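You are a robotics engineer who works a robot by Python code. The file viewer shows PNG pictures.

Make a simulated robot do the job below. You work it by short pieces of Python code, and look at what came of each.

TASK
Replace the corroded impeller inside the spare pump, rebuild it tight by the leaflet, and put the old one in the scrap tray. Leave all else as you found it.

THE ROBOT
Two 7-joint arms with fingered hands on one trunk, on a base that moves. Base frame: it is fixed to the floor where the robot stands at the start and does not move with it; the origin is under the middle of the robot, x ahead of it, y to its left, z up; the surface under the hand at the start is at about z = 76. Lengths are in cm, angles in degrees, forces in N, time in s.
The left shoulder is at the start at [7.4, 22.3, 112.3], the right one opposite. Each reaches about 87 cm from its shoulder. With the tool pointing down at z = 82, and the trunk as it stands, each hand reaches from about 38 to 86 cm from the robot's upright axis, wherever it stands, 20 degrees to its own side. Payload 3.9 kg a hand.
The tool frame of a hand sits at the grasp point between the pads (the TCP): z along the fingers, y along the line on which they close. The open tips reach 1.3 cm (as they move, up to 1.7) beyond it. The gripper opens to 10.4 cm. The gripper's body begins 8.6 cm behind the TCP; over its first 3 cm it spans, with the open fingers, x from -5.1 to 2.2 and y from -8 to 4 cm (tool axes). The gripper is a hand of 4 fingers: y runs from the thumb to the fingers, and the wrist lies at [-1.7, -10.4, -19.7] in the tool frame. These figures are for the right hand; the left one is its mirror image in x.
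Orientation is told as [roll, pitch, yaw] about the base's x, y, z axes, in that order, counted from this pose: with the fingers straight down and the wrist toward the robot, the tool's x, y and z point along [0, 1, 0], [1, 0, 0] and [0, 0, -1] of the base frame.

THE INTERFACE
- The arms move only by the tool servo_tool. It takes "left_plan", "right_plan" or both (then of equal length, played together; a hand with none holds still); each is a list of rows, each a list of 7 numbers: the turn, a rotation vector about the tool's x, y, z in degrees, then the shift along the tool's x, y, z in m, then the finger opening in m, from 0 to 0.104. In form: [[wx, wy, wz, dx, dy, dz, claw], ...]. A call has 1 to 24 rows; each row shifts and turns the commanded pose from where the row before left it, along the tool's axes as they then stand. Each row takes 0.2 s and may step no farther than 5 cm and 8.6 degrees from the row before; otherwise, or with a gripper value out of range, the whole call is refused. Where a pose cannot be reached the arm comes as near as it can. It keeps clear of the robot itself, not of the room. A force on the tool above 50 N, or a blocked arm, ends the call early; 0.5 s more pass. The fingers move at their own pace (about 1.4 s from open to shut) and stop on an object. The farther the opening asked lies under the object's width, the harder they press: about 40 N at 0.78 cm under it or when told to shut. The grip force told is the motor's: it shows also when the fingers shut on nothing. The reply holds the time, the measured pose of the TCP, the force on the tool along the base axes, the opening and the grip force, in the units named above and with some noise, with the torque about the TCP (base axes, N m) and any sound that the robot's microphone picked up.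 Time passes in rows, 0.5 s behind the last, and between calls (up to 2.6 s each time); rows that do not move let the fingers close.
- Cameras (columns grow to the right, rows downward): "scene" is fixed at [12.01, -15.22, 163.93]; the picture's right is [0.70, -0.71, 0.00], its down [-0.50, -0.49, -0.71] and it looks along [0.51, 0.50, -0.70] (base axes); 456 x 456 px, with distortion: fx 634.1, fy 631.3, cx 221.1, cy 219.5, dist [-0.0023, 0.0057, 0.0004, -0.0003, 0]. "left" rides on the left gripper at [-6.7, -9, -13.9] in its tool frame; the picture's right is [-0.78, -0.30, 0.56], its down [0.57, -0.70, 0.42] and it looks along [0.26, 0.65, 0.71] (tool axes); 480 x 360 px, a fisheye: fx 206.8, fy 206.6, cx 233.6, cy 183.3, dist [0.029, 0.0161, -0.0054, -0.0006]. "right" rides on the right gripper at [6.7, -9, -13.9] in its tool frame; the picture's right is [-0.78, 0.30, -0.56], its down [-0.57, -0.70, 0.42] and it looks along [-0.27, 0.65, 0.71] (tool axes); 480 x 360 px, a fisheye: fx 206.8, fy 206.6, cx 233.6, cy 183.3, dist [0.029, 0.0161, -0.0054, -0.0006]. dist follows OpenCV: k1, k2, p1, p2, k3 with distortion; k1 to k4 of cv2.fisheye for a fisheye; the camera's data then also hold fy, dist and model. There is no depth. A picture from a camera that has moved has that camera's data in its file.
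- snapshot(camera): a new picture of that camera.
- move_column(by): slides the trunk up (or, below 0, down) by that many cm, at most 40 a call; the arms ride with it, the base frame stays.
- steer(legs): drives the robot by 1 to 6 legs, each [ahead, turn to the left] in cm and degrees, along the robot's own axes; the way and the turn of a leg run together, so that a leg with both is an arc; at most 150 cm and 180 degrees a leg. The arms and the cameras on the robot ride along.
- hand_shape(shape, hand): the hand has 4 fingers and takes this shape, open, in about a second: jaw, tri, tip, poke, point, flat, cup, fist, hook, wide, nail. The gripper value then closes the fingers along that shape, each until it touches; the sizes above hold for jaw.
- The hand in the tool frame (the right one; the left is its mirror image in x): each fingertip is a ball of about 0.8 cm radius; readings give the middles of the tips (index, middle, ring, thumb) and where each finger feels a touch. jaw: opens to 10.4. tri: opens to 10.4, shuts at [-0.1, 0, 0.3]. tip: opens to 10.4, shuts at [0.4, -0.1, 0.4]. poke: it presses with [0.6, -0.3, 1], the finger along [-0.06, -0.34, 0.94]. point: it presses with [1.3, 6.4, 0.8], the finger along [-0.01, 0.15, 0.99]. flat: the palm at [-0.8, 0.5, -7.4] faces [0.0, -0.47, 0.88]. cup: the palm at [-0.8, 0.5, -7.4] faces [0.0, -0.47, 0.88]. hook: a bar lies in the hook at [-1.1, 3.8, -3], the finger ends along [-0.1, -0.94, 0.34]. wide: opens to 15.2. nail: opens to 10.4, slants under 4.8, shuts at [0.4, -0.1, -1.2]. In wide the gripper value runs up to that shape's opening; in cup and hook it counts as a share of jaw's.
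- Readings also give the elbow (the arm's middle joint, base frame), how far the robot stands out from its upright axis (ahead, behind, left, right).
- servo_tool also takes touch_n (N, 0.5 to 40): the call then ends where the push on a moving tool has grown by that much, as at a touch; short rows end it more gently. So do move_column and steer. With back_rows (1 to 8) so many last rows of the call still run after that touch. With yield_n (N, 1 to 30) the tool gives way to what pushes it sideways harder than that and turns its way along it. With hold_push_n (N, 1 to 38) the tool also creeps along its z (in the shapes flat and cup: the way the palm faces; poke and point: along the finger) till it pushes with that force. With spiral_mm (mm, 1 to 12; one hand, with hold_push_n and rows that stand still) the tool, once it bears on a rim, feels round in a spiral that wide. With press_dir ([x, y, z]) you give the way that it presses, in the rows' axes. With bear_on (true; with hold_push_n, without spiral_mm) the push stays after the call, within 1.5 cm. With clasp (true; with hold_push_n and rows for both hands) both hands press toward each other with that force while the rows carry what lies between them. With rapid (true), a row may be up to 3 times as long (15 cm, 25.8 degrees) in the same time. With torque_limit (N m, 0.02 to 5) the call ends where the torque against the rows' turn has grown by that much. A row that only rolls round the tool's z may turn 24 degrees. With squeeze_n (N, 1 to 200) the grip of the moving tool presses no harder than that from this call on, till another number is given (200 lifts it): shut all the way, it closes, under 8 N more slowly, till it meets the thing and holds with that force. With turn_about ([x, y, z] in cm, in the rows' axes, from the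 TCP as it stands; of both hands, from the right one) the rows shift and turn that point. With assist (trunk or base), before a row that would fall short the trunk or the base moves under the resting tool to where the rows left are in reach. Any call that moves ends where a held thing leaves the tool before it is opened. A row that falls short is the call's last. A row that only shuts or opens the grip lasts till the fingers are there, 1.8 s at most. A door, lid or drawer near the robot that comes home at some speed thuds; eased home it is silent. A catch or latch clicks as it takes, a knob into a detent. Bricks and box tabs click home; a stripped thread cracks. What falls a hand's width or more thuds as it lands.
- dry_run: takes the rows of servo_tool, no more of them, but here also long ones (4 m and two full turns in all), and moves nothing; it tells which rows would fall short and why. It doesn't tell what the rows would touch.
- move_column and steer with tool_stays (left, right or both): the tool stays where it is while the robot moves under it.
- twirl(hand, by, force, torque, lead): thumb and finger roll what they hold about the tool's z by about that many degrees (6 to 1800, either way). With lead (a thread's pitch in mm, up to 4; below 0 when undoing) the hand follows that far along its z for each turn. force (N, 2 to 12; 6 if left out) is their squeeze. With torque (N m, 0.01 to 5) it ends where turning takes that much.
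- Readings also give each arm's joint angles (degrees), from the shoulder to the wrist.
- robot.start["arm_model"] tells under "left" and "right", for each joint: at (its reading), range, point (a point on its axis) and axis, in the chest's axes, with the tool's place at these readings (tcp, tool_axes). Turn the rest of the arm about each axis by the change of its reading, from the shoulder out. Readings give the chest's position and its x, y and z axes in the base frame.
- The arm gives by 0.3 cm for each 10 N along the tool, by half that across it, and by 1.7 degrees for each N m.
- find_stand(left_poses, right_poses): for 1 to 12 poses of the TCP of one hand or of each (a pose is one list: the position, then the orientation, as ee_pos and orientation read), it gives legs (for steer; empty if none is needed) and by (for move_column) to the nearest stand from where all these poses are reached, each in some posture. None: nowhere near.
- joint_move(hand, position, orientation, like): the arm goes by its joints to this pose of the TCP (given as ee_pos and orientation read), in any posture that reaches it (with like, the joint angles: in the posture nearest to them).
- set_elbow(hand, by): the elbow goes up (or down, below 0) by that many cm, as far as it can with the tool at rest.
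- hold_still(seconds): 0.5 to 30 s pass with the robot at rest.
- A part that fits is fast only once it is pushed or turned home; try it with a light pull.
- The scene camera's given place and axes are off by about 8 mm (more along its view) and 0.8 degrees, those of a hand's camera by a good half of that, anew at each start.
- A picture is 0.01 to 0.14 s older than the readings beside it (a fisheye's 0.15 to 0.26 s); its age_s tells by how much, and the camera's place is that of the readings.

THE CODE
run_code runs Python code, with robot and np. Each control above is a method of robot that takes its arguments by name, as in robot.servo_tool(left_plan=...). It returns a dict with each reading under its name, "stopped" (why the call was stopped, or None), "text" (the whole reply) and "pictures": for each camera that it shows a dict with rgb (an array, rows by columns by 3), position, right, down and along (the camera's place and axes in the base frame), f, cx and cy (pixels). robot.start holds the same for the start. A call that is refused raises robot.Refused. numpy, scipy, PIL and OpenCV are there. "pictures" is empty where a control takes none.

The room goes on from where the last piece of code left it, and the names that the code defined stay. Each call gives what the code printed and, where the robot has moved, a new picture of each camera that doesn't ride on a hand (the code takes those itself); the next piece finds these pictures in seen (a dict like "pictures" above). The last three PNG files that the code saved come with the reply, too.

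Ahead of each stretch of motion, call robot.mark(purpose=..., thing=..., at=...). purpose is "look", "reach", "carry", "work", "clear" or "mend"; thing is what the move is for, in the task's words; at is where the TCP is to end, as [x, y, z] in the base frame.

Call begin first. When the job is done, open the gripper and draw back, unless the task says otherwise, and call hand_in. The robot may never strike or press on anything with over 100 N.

Request:
begin()

```text
The code runs in /workdir/runs/start0.
time: 0.0
left_ee_pos: [42.46, 43.36, 118.92]
left_orientation: [0.0, 0.1, 0.0]
left_wrist_force: [0.6, 0.3, -0.1]
left_wrist_torque: [0.0, 0.02, 0.02]
left_grip_width: 10.36
left_gripper_force: 0.1
left_shape: jaw
left_fingertips: [[-1.24, 5.83, 0.3], [1.05, 6.02, 0.39], [3.56, 6.05, 0.03], [0.01, -5.97, 0.09]]
left_joint angles: [11.4, 81.1, 41.7, 118.6, 88.5, -107.9, 26.0]
left_elbow: [11.75, 50.95, 110.23]
right_ee_pos: [50.6, 0.39, 116.92]
right_orientation: [0.0, -0.1, 0.0]
right_wrist_force: [-0.4, -0.3, -0.3]
right_wrist_torque: [-0.02, 0.0, -0.02]
right_grip_width: 10.33
right_gripper_force: 0.0
right_shape: jaw
right_fingertips: [[1.27, 5.79, 0.24], [-1.08, 5.94, 0.33], [-3.51, 5.95, 0.04], [0.03, -5.94, 0.09]]
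right_joint angles: [101.2, 50.8, -54.0, 95.5, -103.0, 100.0, -116.4]
right_elbow: [33.77, -33.19, 125.1]
trunk travel left (down, up): [-57.5, 36.5]
robot x, y, heading: [-0.13, -0.41, -0.1]
stands out: [58.3, 23.5, 57.9, 40.2]
chest position: [0.01, 0.17, 112.19]
chest axes: [[1.0, 0.0, -0.0002], [0.0, 1.0, -0.0001], [0.0002, 0.0001, 1.0]]
at 0 s; pictures: scene
```

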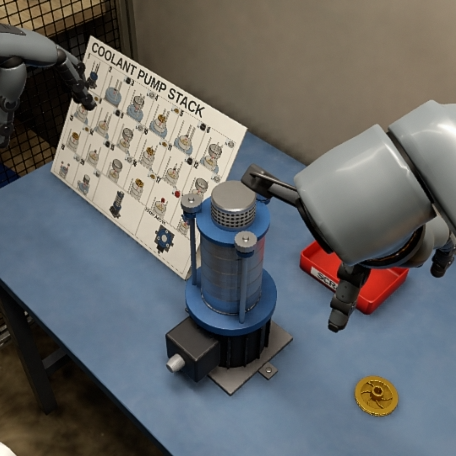

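```python
from PIL import Image
import cv2, json
print(robot.start.keys())
print(robot.start['text'])
print(robot.start['arm_model'])
P={}
for c in ['scene','left','right']:
    r=robot.snapshot(camera=c)
    p=r['pictures'][c]
    P[c]=p
    print(c,{k:v for k,v in p.items() if k!='rgb'})
    im=Image.fromarray(p['rgb'])
    im=im.resize((im.width*2,im.height*2),Image.LANCZOS)
    im.save(f'{c}.png')
```

```text
dict_keys(['stopped', 'text', 'time', 'left_ee_pos', 'left_orientation', 'left_wrist_force', 'left_wrist_torque', 'left_grip_width', 'left_gripper_force', 'left_shape', 'left_fingertips', 'left_joint angles', 'left_elbow', 'right_ee_pos', 'right_orientation', 'right_wrist_force', 'right_wrist_torque', 'right_grip_width', 'right_gripper_force', 'right_shape', 'right_fingertips', 'right_joint angles', 'right_elbow', 'trunk travel left (down, up)', 'robot x, y, heading', 'stands out', 'chest position', 'chest axes', 'pictures', 'arm_model'])
time: 0.0
left_ee_pos: [42.46, 43.36, 118.92]
left_orientation: [0.0, 0.1, 0.0]
left_wrist_force: [0.6, 0.3, -0.1]
left_wrist_torque: [0.0, 0.02, 0.02]
left_grip_width: 10.36
left_gripper_force: 0.1
left_shape: jaw
left_fingertips: [[-1.24, 5.83, 0.3], [1.05, 6.02, 0.39], [3.56, 6.05, 0.03], [0.01, -5.97, 0.09]]
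left_joint angles: [11.4, 81.1, 41.7, 118.6, 88.5, -107.9, 26.0]
left_elbow: [11.75, 50.95, 110.23]
right_ee_pos: [50.6, 0.39, 116.92]
right_orientation: [0.0, -0.1, 0.0]
right_wrist_force: [-0.4, -0.3, -0.3]
right_wrist_torque: [-0.02, 0.0, -0.02]
right_grip_width: 10.33
right_gripper_force: 0.0
right_shape: jaw
right_fingertips: [[1.27, 5.79, 0.24], [-1.08, 5.94, 0.33], [-3.51, 5.95, 0.04], [0.03, -5.94, 0.09]]
right_joint angles: [101.2, 50.8, -54.0, 95.5, -103.0, 100.0, -116.4]
right_elbow: [33.77, -33.19, 125.1]
trunk travel left (down, up): [-57.5, 36.5]
robot x, y, heading: [-0.13, -0.41, -0.1]
stands out: [58.3, 23.5, 57.9, 40.2]
chest position: [0.01, 0.17, 112.19]
chest axes: [[1.0, 0.0, -0.0002], [0.0, 1.0, -0.0001], [0.0002, 0.0001, 1.0]]
{'left': {'at': [11.36, 81.07, 41.66, 118.62, 88.47, -107.91, 25.97], 'range': [[-66.0, 170.0], [-23.0, 147.0], [-147.0, 147.0], [2.0, 144.0], [-164.0, 164.0], [-115.0, 115.0], [-172.0, 172.0]], 'point': [[6.98, 15.34, 0.01], [7.39, 22.28, 0.05], [8.14, 30.83, -1.22], [11.73, 50.96, -1.86], [18.26, 49.08, 7.18], [31.96, 44.96, 26.42], [35.27, 44.96, 22.03]], 'axis': [[0.0, -0.9553, -0.2956], [0.9804, -0.0582, 0.1883], [-0.0867, -0.9853, 0.1469], [0.7839, -0.1585, -0.6003], [-0.4982, 0.4166, -0.7604], [-0.3496, -0.8991, -0.2636], [-0.6019, -0.0001, 0.7986]], 'slides': [False, False, False, False, False, False, False], 'tcp': [42.41, 43.28, 6.77], 'tool_axes': [[-0.0001, 1.0, 0.0], [1.0, 0.0001, 0.0], [0.0, 0.0, -1.0]]}, 'right': {'at': [101.21, 50.76, -54.04, 95.52, -103.04, 99.98, -116.35], 'range': [[-66.0, 170.0], [-23.0, 147.0], [-147.0, 147.0], [2.0, 144.0], [-164.0, 164.0], [-115.0, 115.0], [-172.0, 172.0]], 'point': [[6.98, -15.37, 0.01], [9.0, -21.6, 2.35], [16.09, -25.76, 5.11], [33.6, -32.99, 12.84], [38.78, -24.54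, 18.29], [40.05, -1.36, 24.28], [43.36, -1.36, 19.89]], 'axis': [[0.0, -0.9554, 0.2954], [0.1946, -0.2898, -0.9371], [0.8173, -0.4804, 0.3182], [-0.476, -0.2515, 0.8427], [0.2447, 0.8825, 0.4016], [-0.7156, 0.4438, -0.5394], [0.602, 0.0001, -0.7985]], 'slides': [False, False, False, False, False, False, False], 'tcp': [50.5, 0.33, 4.63], 'tool_axes': [[-0.0001, 1.0, 0.0001], [1.0, 0.0001, 0.0002], [0.0002, 0.0001, -1.0]]}}
scene {'position': array([ 12.01, -15.22, 163.93]), 'right': array([ 0.7029, -0.7113,  0.    ]), 'down': array([-0.4976, -0.4918, -0.7145]), 'along': array([ 0.5082,  0.5022, -0.6996]), 'f': 634.1, 'cx': 221.1, 'cy': 219.5, 'fy': 631.3, 'dist': array([-0.0023,  0.0057,  0.0004, -0.0003,  0.    ]), 'model': 'radial', 'age_s': 0.137}
left {'position': array([ 33.62,  36.67, 132.89]), 'right': array([-0.2959, -0.7761, -0.5569]), 'down': array([-0.7023,  0.5719, -0.4239]), 'along': array([ 0.6475,  0.2657, -0.7142]), 'f': 206.8, 'cx': 233.6, 'cy': 183.3, 'fy': 206.6, 'dist': array([ 0.029 ,  0.0161, -0.0054, -0.0006]), 'model': 'fisheye', 'age_s': 0.231}
right {'position': array([ 41.55,   7.13, 130.9 ]), 'right': array([ 0.2961, -0.7756,  0.5574]), 'down': array([-0.7014, -0.5727, -0.4243]), 'along': array([ 0.6484, -0.2653, -0.7136]), 'f': 206.8, 'cx': 233.6, 'cy': 183.3, 'fy': 206.6, 'dist': array([ 0.029 ,  0.0161, -0.0054, -0.0006]), 'model': 'fisheye', 'age_s': 0.231}
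at 0 s; pictures: scene.png, left.png, right.png
```

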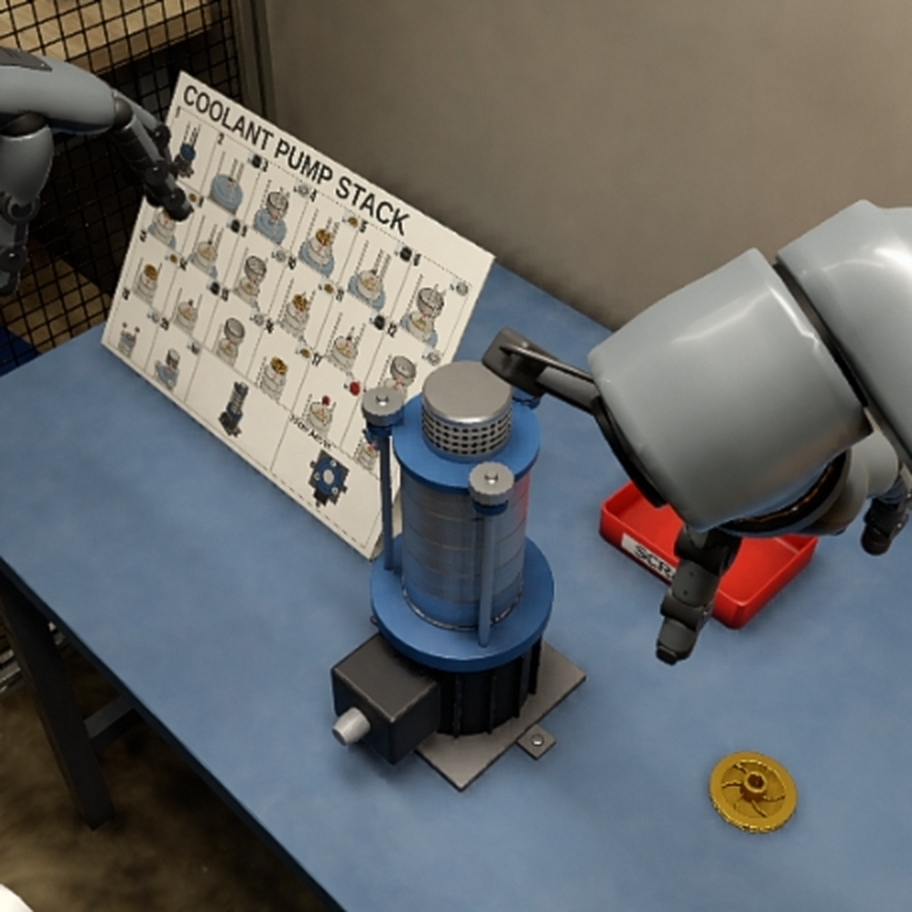

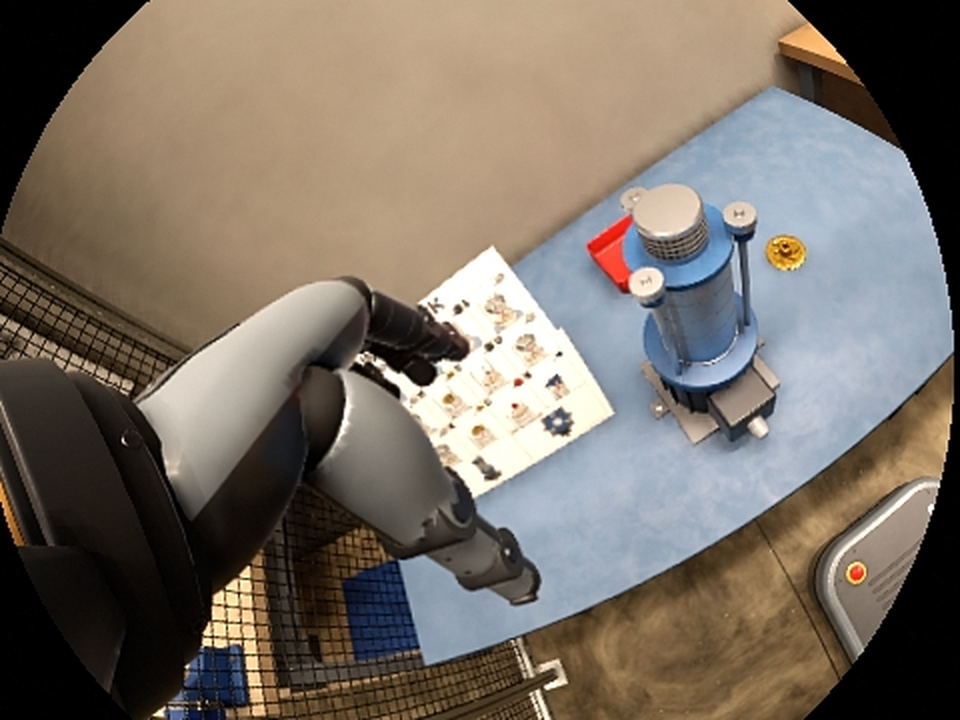

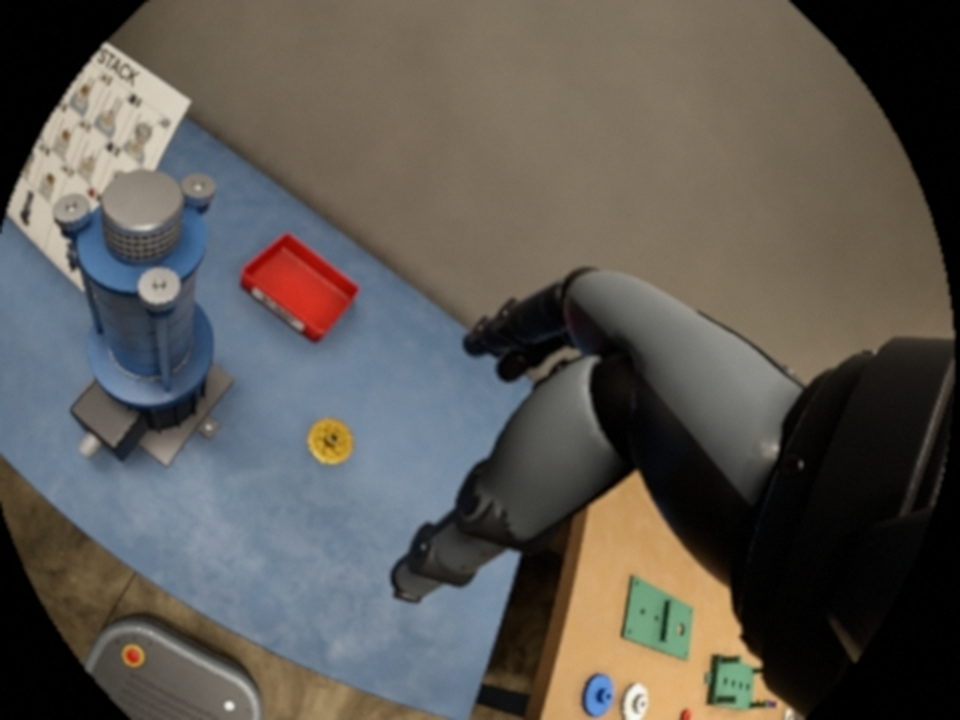

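```python
def avg(cam,n=8):
    acc=None
    for i in range(n):
        p=robot.snapshot(camera=cam)['pictures'][cam]
        acc=p['rgb'].astype(float) if acc is None else acc+p['rgb']
    p=dict(p); p['rgb']=np.clip(acc/n+0.5,0,255).astype(np.uint8)
    return p
def ray(p,u,v):
    K=np.array([[p['f'],0,p['cx']],[0,p['fy'],p['cy']],[0,0,1.]])
    pt=np.array([[[u,v]]],float)
    if p['model']=='fisheye':
        xd=(u-p['cx'])/p['f']; yd=(v-p['cy'])/p['fy']; td=np.hypot(xd,yd); k=p['dist']
        t=td
        for i in range(20):
            fn=t*(1+k[0]*t**2+k[1]*t**4+k[2]*t**6+k[3]*t**8)-td
            df=1+3*k[0]*t**2+5*k[1]*t**4+7*k[2]*t**6+9*k[3]*t**8
            t-=fn/df
        s=np.sin(t)/max(td,1e-9)
        d=np.array([xd*s,yd*s,np.cos(t)])
    else:
        q=cv2.undistortPoints(pt,K,np.array(p['dist']))[0,0]
        d=np.array([q[0],q[1],1.])
    w=d[0]*np.array(p['right'])+d[1]*np.array(p['down'])+d[2]*np.array(p['along'])
    return np.array(p['position'],float),w/np.linalg.norm(w)
def proj(p,X):
    X=np.atleast_2d(np.array(X,float))-np.array(p['position'])
    c=np.stack([X@np.array(p['right']),X@np.array(p['down']),X@np.array(p['along'])],1)
    k=p['dist']
    if p['model']=='fisheye':
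        r=np.hypot(c[:,0],c[:,1]); t=np.arctan2(r,c[:,2])
        td=t*(1+k[0]*t**2+k[1]*t**4+k[2]*t**6+k[3]*t**8)
        x=c[:,0]/np.maximum(r,1e-9)*td; y=c[:,1]/np.maximum(r,1e-9)*td
    else:
        a=c[:,0]/c[:,2]; b=c[:,1]/c[:,2]; r2=a*a+b*b
        rad=1+k[0]*r2+k[1]*r2**2+k[4]*r2**3
        x=a*rad+2*k[2]*a*b+k[3]*(r2+2*a*a); y=b*rad+k[2]*(r2+2*b*b)+2*k[3]*a*b
    return np.stack([x*p['f']+p['cx'],y*p['fy']+p['cy']],1)
def onz(p,u,v,z):
    o,d=ray(p,u,v); return o+d*(z-o[2])/d[2]
def tri(*obs):
    A=np.zeros((3,3)); b=np.zeros(3); rs=[]
    for p,u,v in obs:
        o,d=ray(p,u,v); M=np.eye(3)-np.outer(d,d); A+=M; b+=M@o; rs.append((o,d))
    X=np.linalg.solve(A,b)
    return X,[round(float(np.linalg.norm(np.cross(X-o,d))),2) for o,d in rs]
def crop(p,box,s,name,grid=False):
    rgb=p['rgb'] if isinstance(p,dict) else p
    im=Image.fromarray(rgb).crop(box); im=im.resize((int(im.width*s),int(im.height*s)),Image.LANCZOS)
    if grid:
        from PIL import ImageDraw
        d=ImageDraw.Draw(im)
        for x in range((box[0]//10+1)*10,box[2],10):
            X=(x-box[0]+0.5)*s; d.line([(X,0),(X,8)],fill=(255,255,0)); d.text((X+2,8),str(x),fill=(255,255,0))
        for y in range((box[1]//10+1)*10,box[3],10):
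            Y=(y-box[1]+0.5)*s; d.line([(0,Y),(8,Y)],fill=(255,255,0)); d.text((10,Y-5),str(y),fill=(255,255,0))
    im.save(name)
S0=avg('scene',12); L0=avg('left',8); R0=avg('right',8)
src=np.float32([[90.5,35.5],[247,128],[185.5,279.5],[50.5,171.5]])
W,H=1400,1000
M=cv2.getPerspectiveTransform(src,np.float32([[0,0],[W,0],[W,H],[0,H]]))
Image.fromarray(cv2.warpPerspective(S0['rgb'],M,(W,H),flags=cv2.INTER_LANCZOS4)).save('leaf.png')
crop(S0,(150,160,320,410),5,'pump.png',True)
crop(L0,(290,75,420,235),7,'pumpL.png',True)
```

```text
at 0 s; pictures: leaf.png, pump.png, pumpL.png
```

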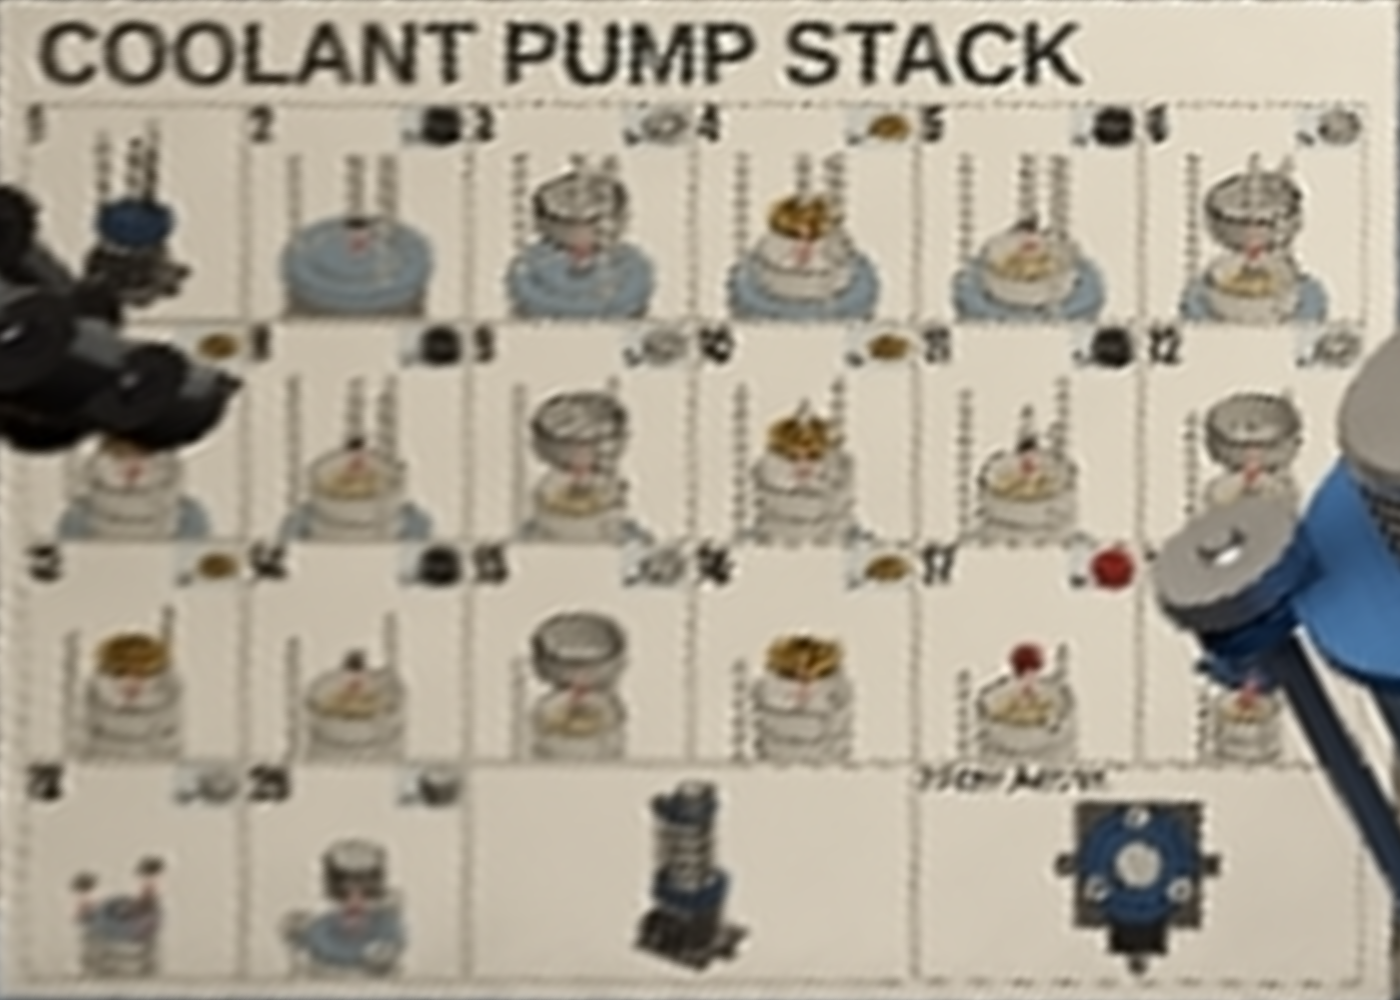

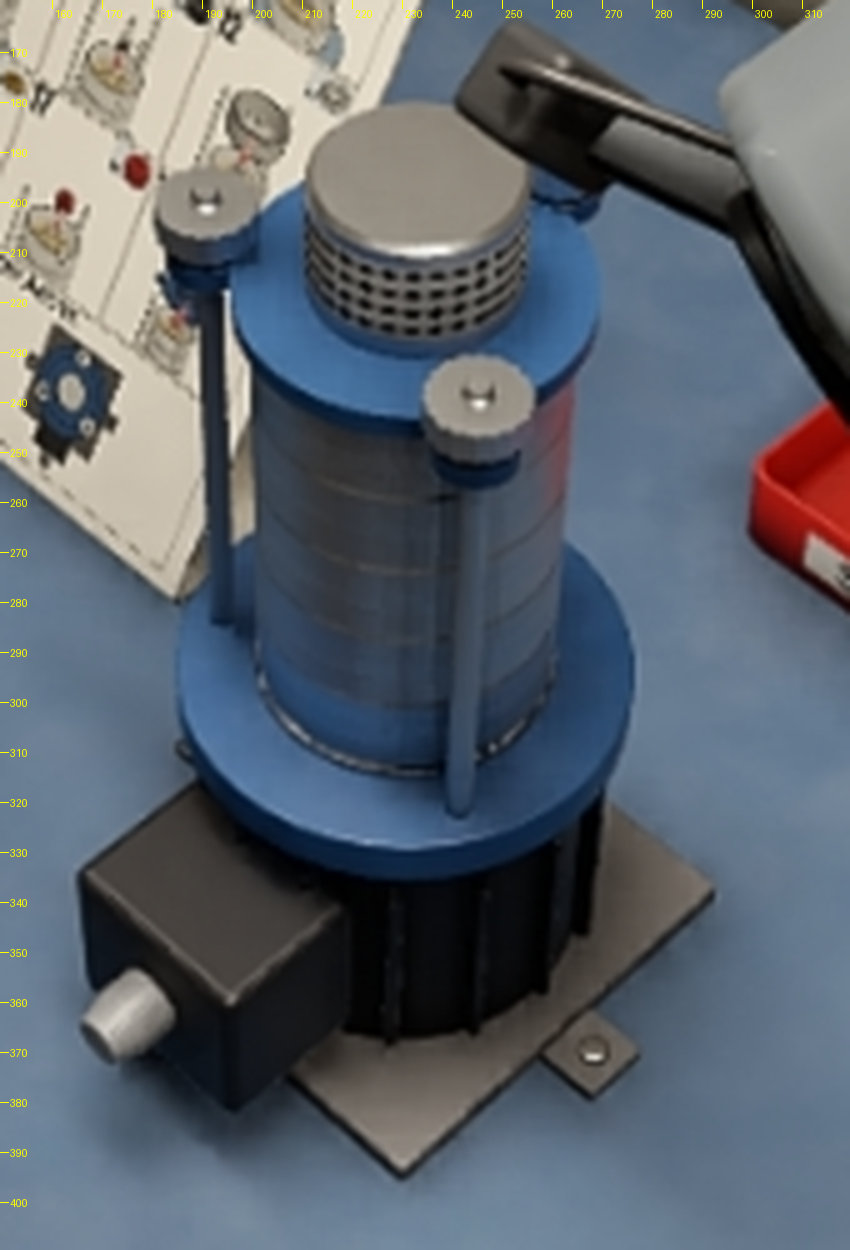

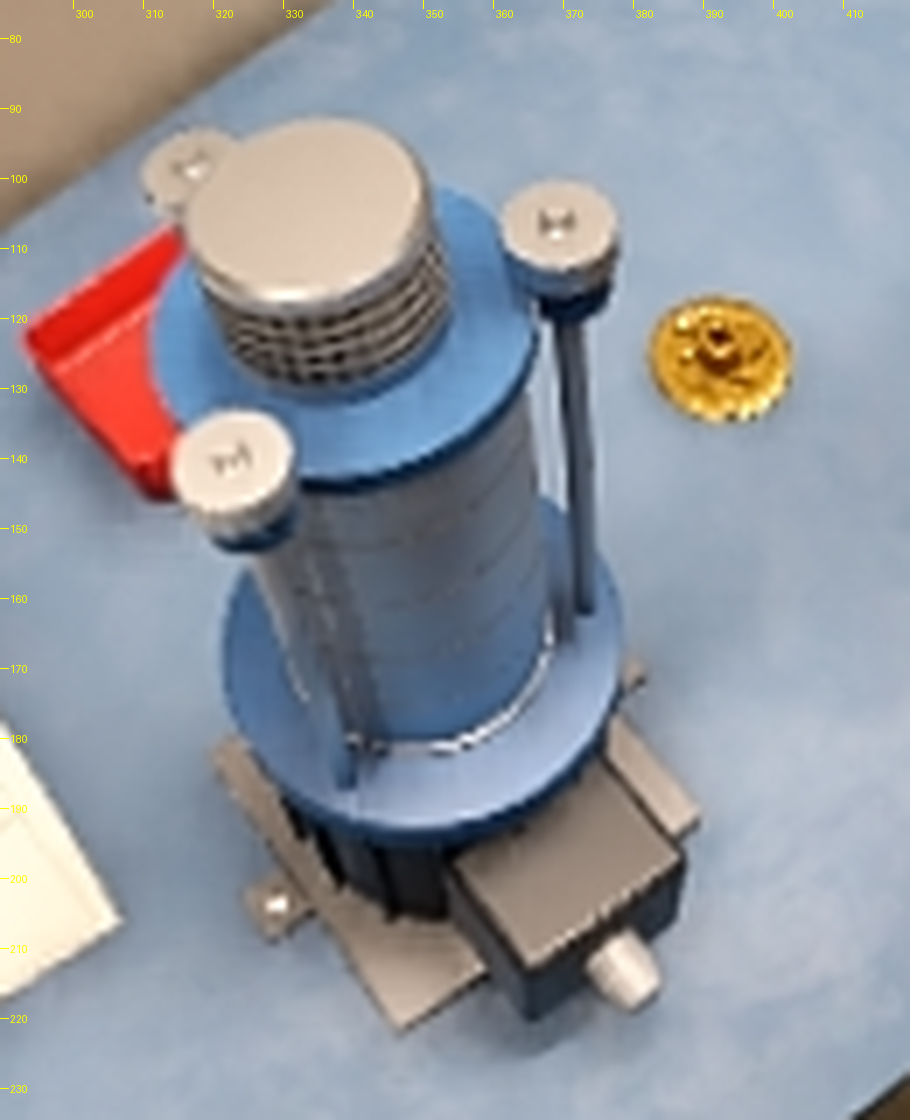

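```python
np.set_printoptions(precision=2,suppress=True)
crop(R0,(15,70,135,240),7,'pumpR.png',True)
def sc(X,Y): return (S0,150+X/5-.5,160+Y/5-.5)
def lc(X,Y): return (L0,290+X/7-.5,75+Y/7-.5)
print('A',tri(sc(205,200),lc(232,458),(R0,35.5,104)))
print('B',tri(sc(478,395),lc(557,222),(R0,79,142.5)))
print('C',tri(lc(192,168),(R0,98.5,92.5)))
print('strainer top',tri(sc(417,177),lc(308,205),(R0,71,100)))
print('rodA foot',tri(sc(221,622),lc(346,783)))
print('rodB foot',tri(sc(458,812),lc(585,612),(R0,83,192.5)))
print('imp',tri((S0,377,391),lc(718,338),(R0,165.5,218.5)))
print('tab',tri(sc(593,1050),lc(635,680),(R0,104,213.5)))
crop(S0,(345,365,410,425),12,'imp.png',True)
for n,(u,v) in {'tray1':(300,261),'tray2':(367,313),'tray3':(405,283),'leafBR':(185.5,279.5),'leafBL':(50.5,171.5),'edge1':(0,278),'edge2':(172,455),'back1':(247,128),'back2':(305,166)}.items(): print(n,onz(S0,u,v,76))
print('leafTR',tri((S0,247,128),(R0,95,50.5),(L0,246,123)))
print('leafBR',tri((S0,185.5,279.5),(L0,306.5,206)))
for n,(u,v) in {'c1':(236,357),'c2':(260,275)}.items(): print(n,onz(R0,u,v,76))
for n,(u,v) in {'c1':(212,332),'c2':(386,43)}.items(): print(n,onz(L0,u,v,76))
```

```text
A (array([ 53.33,  30.22, 106.95]), [0.88, 0.14, 0.8])
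B (array([ 53.15,  20.35, 107.  ]), [0.73, 0.07, 0.74])
C (array([ 62.43,  24.83, 106.29]), [0.03, 0.03])
strainer top (array([ 56.05,  25.17, 109.23]), [0.85, 0.05, 0.82])
rodA foot (array([52.62, 30.42, 90.96]), [0.24, 0.24])
rodB foot (array([53.15, 20.49, 89.85]), [0.68, 0.03, 0.69])
imp (array([63.67,  2.6 , 79.6 ]), [0.48, 0.35, 0.73])
tab (array([55.12, 16.56, 78.83]), [0.73, 0.56, 0.96])
tray1 [78.32 29.7  76.  ]
tray2 [77.11 13.78 76.  ]
tray3 [87.47 12.86 76.  ]
leafBR [60.3  41.54 76.  ]
leafBL [60.65 84.39 76.  ]
edge1 [36.94 65.69 76.  ]
edge2 [36.42 18.81 76.  ]
back1 [101.86  65.1   76.  ]
back2 [100.54  46.67  76.  ]
leafTR (array([ 73.98,  39.02, 103.14]), [1.03, 0.91, 0.15])
leafBR (array([58.56, 39.21, 79.66]), [0.24, 0.24])
c1 [ 36.85 -35.02  76.  ]
c2 [ 64.84 -34.95  76.  ]
c1 [38.23 84.79 76.  ]
c2 [ 98.84 -35.04  76.  ]
at 0 s; pictures: pumpR.png, imp.png
```

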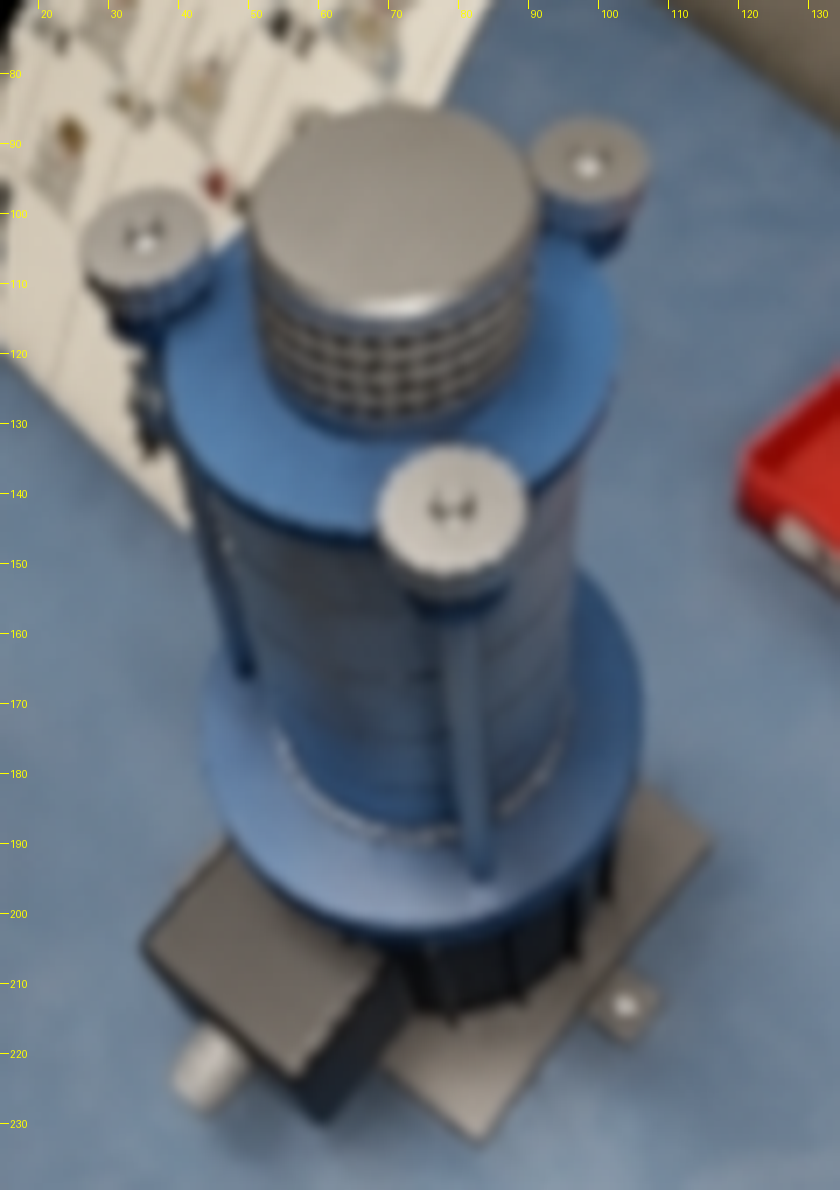

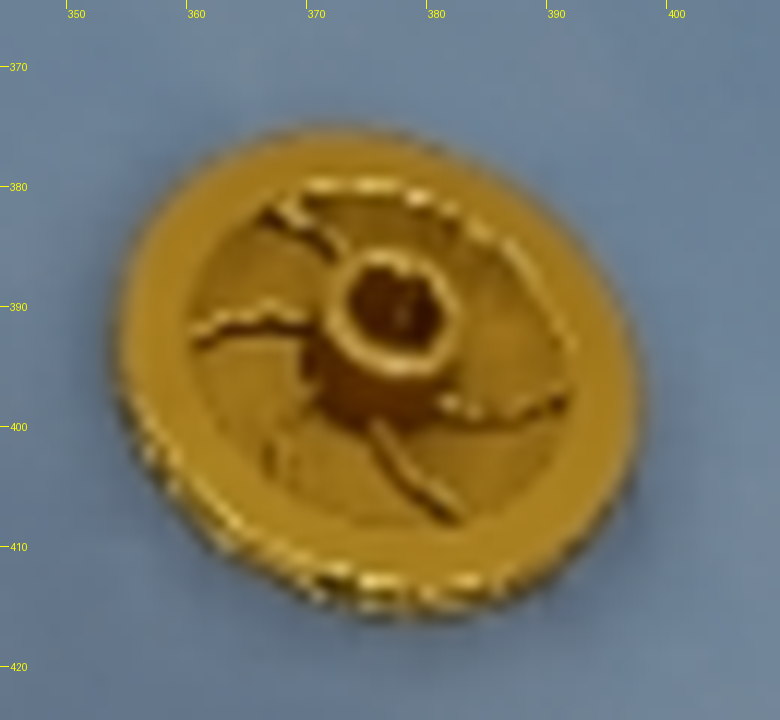

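```python
from scipy.spatial.transform import Rotation as Rot
from PIL import ImageDraw
R_0=np.array([[0,1,0],[1,0,0],[0,0,-1.]]).T
def Rof(o): return Rot.from_euler('xyz',o,degrees=True).as_matrix()@R_0
def oof(R): return Rot.from_matrix(R@R_0.T).as_euler('xyz',degrees=True)
rs=[robot.snapshot(camera='left') for i in range(10)]
print(rs[0].keys())
for k in ['left_ee_pos','left_orientation','left_wrist_force']:
    if k in rs[0]: print(k,np.mean([r[k] for r in rs],0),np.std([r[k] for r in rs],0))
print([r['pictures']['left']['position'] for r in rs[:4]])
def tips(r,h):
    return np.array(r[h+'_ee_pos'])+np.array(r[h+'_fingertips'])@Rof(r[h+'_orientation']).T
def over(p,box,s,name,pts=[],curves=[],grid=True):
    im=Image.fromarray(p['rgb']).crop(box); im=im.resize((int(im.width*s),int(im.height*s)),Image.LANCZOS)
    d=ImageDraw.Draw(im)
    for c in curves:
        q=(proj(p,c)-np.array(box[:2])+.5)*s
        for x,y in q: d.ellipse([x-1,y-1,x+1,y+1],fill=(0,255,0))
    if len(pts):
        for x,y in (proj(p,pts)-np.array(box[:2])+.5)*s:
            d.line([(x-6,y),(x+6,y)],fill=(255,0,255)); d.line([(x,y-6),(x,y+6)],fill=(255,0,255))
    if grid:
        for x in range((box[0]//10+1)*10,box[2],10):
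            X=(x-box[0]+0.5)*s; d.line([(X,0),(X,8)],fill=(255,255,0)); d.text((X+2,8),str(x),fill=(255,255,0))
        for y in range((box[1]//10+1)*10,box[3],10):
            Y=(y-box[1]+0.5)*s; d.line([(0,Y),(8,Y)],fill=(255,255,0)); d.text((10,Y-5),str(y),fill=(255,255,0))
    if name: im.save(name)
    return im
def side(ims,name):
    W=sum(i.width for i in ims); H=max(i.height for i in ims); o=Image.new('RGB',(W,H)); x=0
    for i in ims: o.paste(i,(x,0)); x+=i.width
    o.save(name)
T=np.vstack([tips(robot.start,'left'),tips(robot.start,'right')])
def bright(p,g=0.6):
    q=dict(p); q['rgb']=(255*(p['rgb']/255.)**g).astype(np.uint8); return q
side([over(bright(S0),(0,30,110,170),6,None,T),over(bright(S0),(310,220,456,350),6,None,T)],'a.png')
side([over(bright(L0),(165,130,295,320),5,None,T),over(bright(R0),(150,130,300,320),5,None,T)],'b.png')
side([over(S0,(290,225,420,325),5,None),over(R0,(110,105,190,240),7,None)],'c.png')
```

```text
dict_keys(['stopped', 'text', 'taken', 'pictures'])
[array([ 33.62,  36.67, 132.89]), array([ 33.62,  36.67, 132.89]), array([ 33.62,  36.67, 132.89]), array([ 33.62,  36.67, 132.89])]
at 0 s; pictures: a.png, b.png, c.png
```

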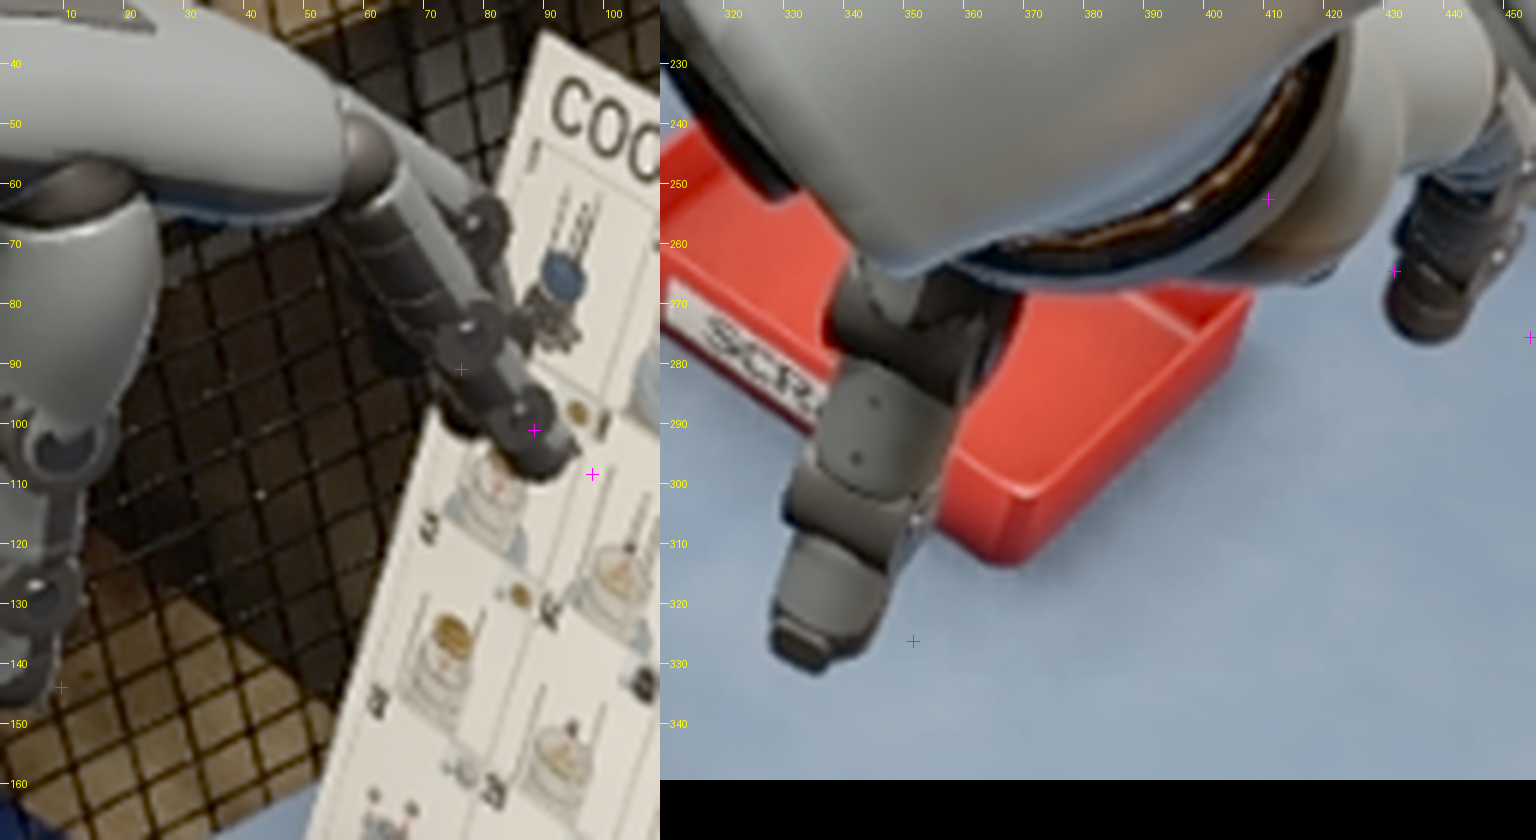

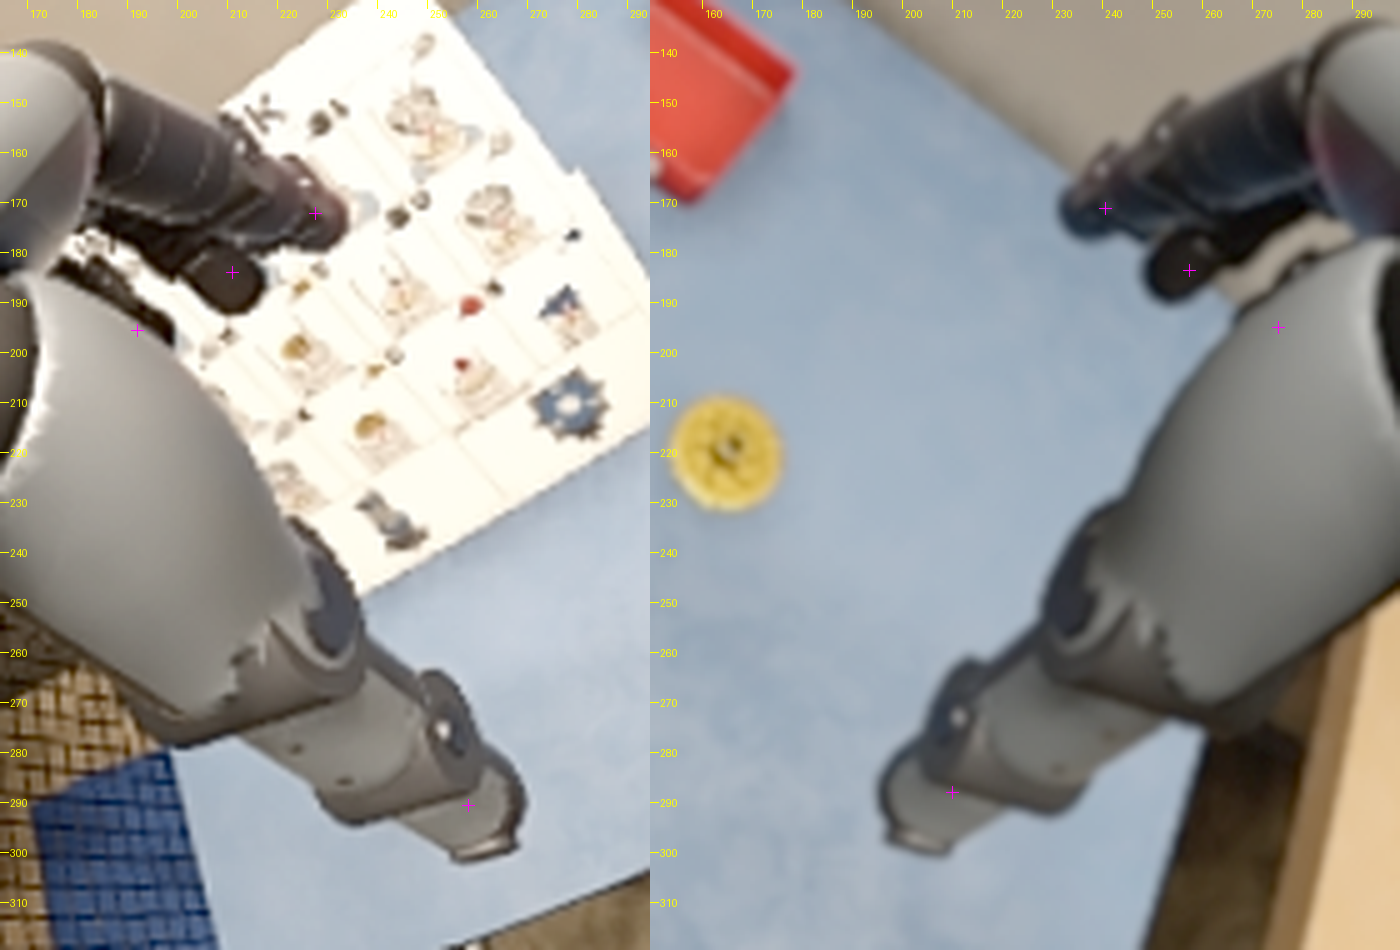

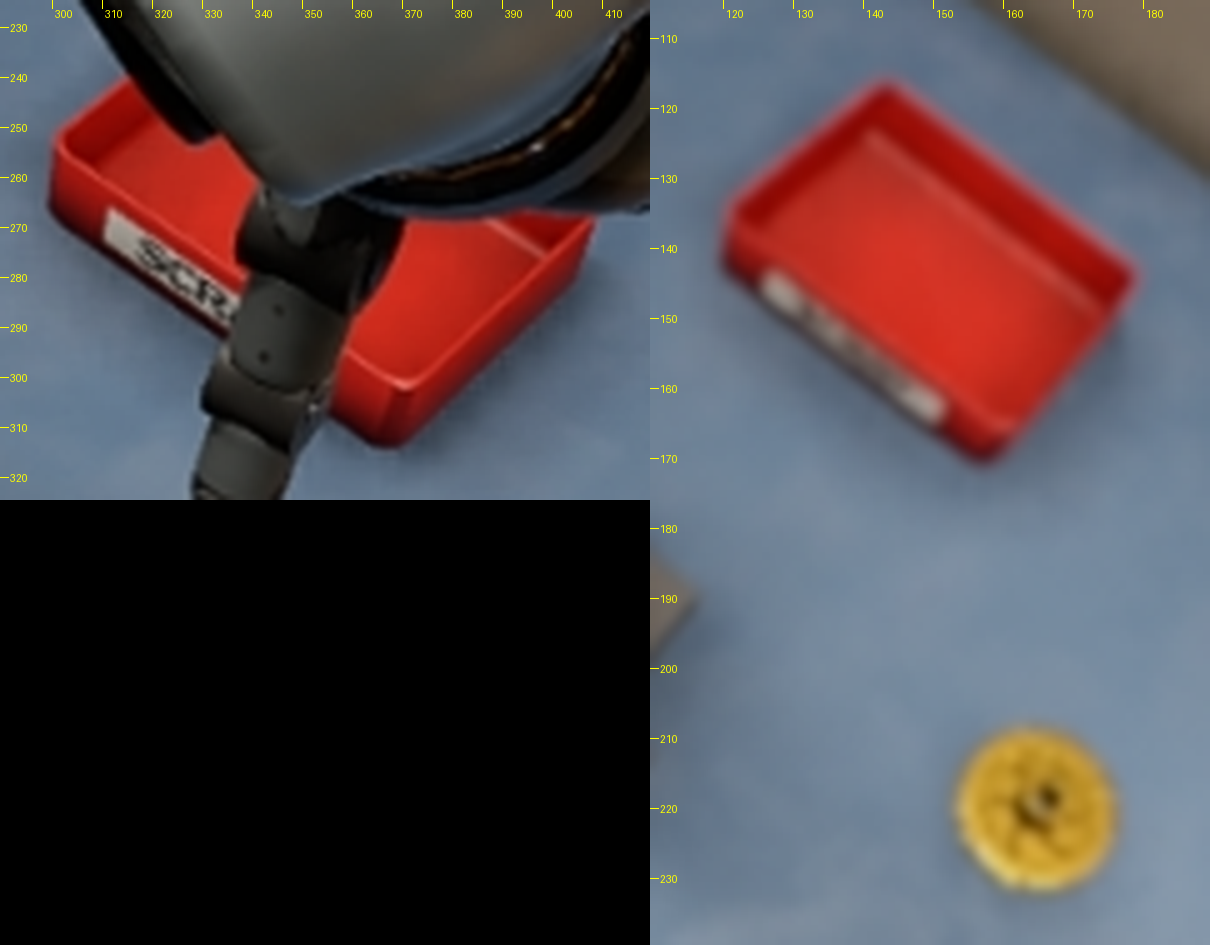

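```python
from scipy.optimize import least_squares
CE={'scene':np.zeros(6),'left':np.zeros(6),'right':np.zeros(6)}
for p,n in ((S0,'scene'),(L0,'left'),(R0,'right')): p['cam']=n
def fix(p,e=None):
    if e is None: e=CE[p['cam']]
    Rc=np.array([p['right'],p['down'],p['along']]).T
    U,_,Vt=np.linalg.svd(Rc); Rc=U@Vt
    q=dict(p); q['position']=np.array(p['position'])+Rc@e[:3]
    R2=Rc@Rot.from_rotvec(np.radians(e[3:])).as_matrix()
    q['right'],q['down'],q['along']=R2.T
    return q
_avg=avg
def shot(cam,n=4):
    p=_avg(cam,n); p['cam']=cam; return p
def rc(X,Y): return (R0,15+X/7-.5,70+Y/7-.5)
OBS=[]  # (name or xyz, picture,u,v,sigma)
def ob(n,o,s=0.5): OBS.append((n,o[0],o[1],o[2],s))
for n,o in [('A',sc(205,200)),('B',sc(478,395)),('S',sc(417,177)),('fA',sc(221,618)),('fB',sc(458,808)),('pNR',sc(402,1172)),('pFR',sc(713,888)),('tR',sc(593,1050)),('bNL',sc(82,875)),('bNR',sc(232,1002)),('hub',(S0,377.2,390.3)),
  ('A',lc(232,458)),('B',lc(557,222)),('C',lc(192,168)),('S',lc(308,205)),('fA',lc(346,780)),('fB',lc(585,608)),('pNR',lc(698,822)),('tR',lc(635,680)),('bNL',lc(527,965)),('bNR',lc(683,850)),('hub',lc(718,337)),
  ('A',rc(146,238)),('B',rc(452,507)),('C',rc(589,160)),('S',rc(393,203)),('fA',rc(244,672)),('fB',rc(482,872)),('pNR',rc(482,1143)),('pFR',rc(714,843)),('tR',rc(625,1005)),('bNL',rc(145,945)),('bNR',rc(298,1078)),('hub',(R0,165.9,218.6))]: ob(n,o)
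for n,o in [('lTR',(S0,247,128)),('lTR',(R0,95,50.5)),('lTR',(L0,246,123)),('lBR',(S0,185.5,279.5)),('lBR',(L0,306.5,206)),('trNL',(S0,300.5,252.5)),('trNL',(R0,120.7,134.7)),('trNR',(S0,370.5,301.5)),('trNR',(R0,159.5,165.5))]: ob(n,o,0.9)
for i,o in [(1,(L0,210.5,185.5)),(0,(L0,227.5,173.1)),(3,(L0,261.5,291.9)),(5,(R0,254.5,183.5)),(4,(R0,237.9,171.1)),(7,(R0,203.5,291.1)),(0,(S0,89,104)),(7,(S0,336.5,324.2)),(6,(S0,437.3,270.3)),(3,(S0,1.2,141.5))]: ob(T[i].copy(),o,2.5)
PRI=[]  # extra residual functions of points dict
def pump_pri(X):
    r=[]
    c=(X['A']+X['B']+X['C'])/3
    r+=list((X['A'][:2]-X['fA'][:2])/0.05)+list((X['B'][:2]-X['fB'][:2])/0.05)+list((X['S'][:2]-c[:2])/0.05)
    r+=[(X['A'][2]-X['B'][2])/0.03,(X['A'][2]-X['C'][2])/0.03,(X['fA'][2]-X['fB'][2])/0.05,(X['pNR'][2]-X['pFR'][2])/0.05,(X['bNL'][2]-X['bNR'][2])/0.05]
    d=[np.linalg.norm(X[a]-X[b]) for a,b in ('AB','BC','CA')]
    r+=[(d[0]-d[1])/0.03,(d[0]-d[2])/0.03,(X['lBR'][2]-76.2)/1.0,(X['pNR'][2]-76.6)/1.0]
    return r
PRI.append(pump_pri)
PT={}
def BA(verbose=True):
    names=sorted({o[0] for o in OBS if isinstance(o[0],str)})
    for n in names:
        if n not in PT: PT[n]=tri(*[(fix(o[1]),o[2],o[3]) for o in OBS if isinstance(o[0],str) and o[0]==n])[0]
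    cams=['scene','left','right']
    sig=np.array([.5,.5,.8,.5,.5,.5]+[.28,.28,.4,.28,.28,.28]*2)
    x0=np.concatenate([CE[c] for c in cams]+[PT[n] for n in names])
    def res(x,show=False):
        E={c:x[6*i:6*i+6] for i,c in enumerate(cams)}
        X={n:x[18+3*i:21+3*i] for i,n in enumerate(names)}
        F={}; r=[]
        for n,p,u,v,s in OBS:
            if id(p) not in F: F[id(p)]=fix(p,E[p['cam']])
            d=proj(F[id(p)],X[n] if isinstance(n,str) else n)[0]-[u,v]
            if show and np.abs(d).max()>2*s: print('  outlier',n,p['cam'],d)
            r+=list(d/s)
        for f in PRI: r+=list(f(X))
        return np.concatenate([r,x[:18]/sig])
    s=least_squares(res,x0,loss='soft_l1',f_scale=2)
    sd=np.sqrt(np.diag(np.linalg.inv(s.jac.T@s.jac)))
    for i,c in enumerate(cams): CE[c]=s.x[6*i:6*i+6]
    for i,n in enumerate(names): PT[n]=s.x[18+3*i:21+3*i]
    if verbose:
        res(s.x,True); print('rms',np.sqrt(np.mean(s.fun**2)))
        for i,c in enumerate(cams): print(c,CE[c],sd[6*i:6*i+6])
        for i,n in enumerate(names): print(n,PT[n],sd[18+3*i:21+3*i])
BA()
c=(PT['A']+PT['B']+PT['C'])/3
for n in 'ABC': d=PT[n]-c; print(n,np.hypot(*d[:2]),np.degrees(np.arctan2(d[1],d[0])))
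```

```text
outlier tR left [-1.94 -2.55]
rms 0.7424120576494034
scene [ 0.58 -0.34 -0.64 -0.65  0.64  0.14] [0.3  0.3  0.32 0.22 0.21 0.17]
left [-0.15 -0.12 -0.2   0.02  0.11 -0.16] [0.13 0.13 0.21 0.21 0.19 0.19]
right [ 0.23 -0.04  0.05  0.25  0.03  0.1 ] [0.13 0.12 0.17 0.2  0.17 0.18]
A [ 53.97  29.84 106.54] [0.17 0.14 0.22]
B [ 53.82  19.81 106.54] [0.17 0.12 0.22]
C [ 62.58  24.69 106.54] [0.2  0.13 0.22]
S [ 56.78  24.77 108.88] [0.18 0.13 0.21]
bNL [46.39 28.09 84.96] [0.17 0.16 0.35]
bNR [46.37 21.63 84.97] [0.17 0.14 0.35]
fA [53.96 29.84 88.95] [0.18 0.14 0.32]
fB [53.82 19.81 88.95] [0.17 0.12 0.32]
hub [64.98  1.42 77.82] [0.29 0.18 0.5 ]
lBR [60.57 39.21 76.16] [0.37 0.31 0.62]
lTR [ 75.27  38.89 102.37] [0.45 0.3  0.41]
pFR [64.17 17.38 76.46] [0.27 0.18 0.44]
pNR [49.38 17.58 76.45] [0.2  0.15 0.44]
tR [56.25 15.91 77.36] [0.32 0.22 0.67]
trNL [77.53 26.81 79.61] [2.29 1.43 3.08]
trNR [77.44 11.55 79.09] [1.11 0.42 1.51]
A 5.790285206978414 119.15657637805458
B 5.790845857407864 -120.8518512594137
C 5.7913031605216405 -0.8428340193553343
at 0 s; pictures: none, as the robot has not moved
```

```python
def circ(c,r,z,n=60,a0=0,a1=360):
    a=np.radians(np.linspace(a0,a1,n)); return np.stack([c[0]+r*np.cos(a),c[1]+r*np.sin(a),np.full(n,z)],1)
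AX=((PT['A']+PT['B']+PT['C'])/3)[:2]
def fitc(obs,x0,fixed={}):
    # obs: (pic,u,v) on a horizontal circle; x=[cx,cy,r,z]
    free=[i for i in range(4) if i not in fixed]
    F=[(fix(p),u,v) for p,u,v in obs]
    def full(y):
        x=np.array(x0,float); x[free]=y
        for k,v in fixed.items(): x[k]=v
        return x
    def res(y):
        x=full(y); return [np.hypot(*(onz(p,u,v,x[3])[:2]-x[:2]))-x[2] for p,u,v in F]
    s=least_squares(res,np.array(x0,float)[free]); return full(s.x),np.round(s.fun,2)
fx={0:AX[0],1:AX[1]}
print('strainer',fitc([sc(307,180),sc(417,102),sc(528,180),sc(417,256),lc(185,215),lc(335,118),lc(430,200),lc(290,305)],[*AX,2.8,108.8],fx))
print('cover',fitc([sc(233,305),sc(601,290),sc(400,416),sc(280,378),lc(150,350),lc(535,310),lc(350,477),rc(165,370),rc(620,325),rc(340,527)],[*AX,4.8,104],fx))
print('flange',fitc([sc(177,680),sc(635,670),sc(400,847),lc(222,660),lc(622,650),lc(420,825),rc(202,740),rc(643,710),rc(420,925)],[*AX,6.8,89],fx))
print('nutB',fitc([sc(423,395),sc(535,395),sc(478,354),sc(478,436),lc(500,222),lc(616,222),lc(557,181),lc(557,268)],[*PT['B'][:2],1.35,106.5],{0:PT['B'][0],1:PT['B'][1]}))
for Y in (500,573,641,706,768):
    print('seam',[fitc([sc(405,Y)],[*AX,r,100],{**fx,2:r})[0][3].round(2) for r in (4.1,4.2,4.3)])
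cur=[circ(AX,2.85,108.8),circ(AX,4.9,104.2),circ(AX,6.8,89)]+[circ(AX,4.2,z) for z in (90,95,100)]+[circ(PT[n],1.4,106.5,24) for n in 'ABC']
side([over(fix(S0),(170,170,290,345),6,None,curves=cur),over(fix(L0),(300,80,390,205),8,None,curves=cur)],'a.png')
```

```text
strainer (array([ 56.79,  24.78,   2.95, 108.83]), array([-0.1 , -0.  , -0.08, -0.01,  0.01,  0.08, -0.  ,  0.11]))
cover (array([ 56.79,  24.78,   5.  , 105.04]), array([-0.09, -0.01, -0.04,  0.05, -0.02, -0.03,  0.07,  0.03,  0.08,
       -0.03]))
flange (array([56.79, 24.78,  6.93, 88.9 ]), array([-0.02,  0.05,  0.02,  0.  , -0.01, -0.06,  0.  , -0.03,  0.04]))
nutB (array([ 53.82,  19.81,   1.41, 106.53]), array([-0.03,  0.02,  0.03, -0.01, -0.03, -0.  , -0.01,  0.03]))
seam [np.float64(100.81), np.float64(100.92), np.float64(101.04)]
seam [np.float64(97.77), np.float64(97.89), np.float64(98.01)]
seam [np.float64(94.8), np.float64(94.93), np.float64(95.05)]
seam [np.float64(91.83), np.float64(91.95), np.float64(92.08)]
seam [np.float64(88.85), np.float64(88.99), np.float64(89.12)]
at 0 s; pictures: a.png
```

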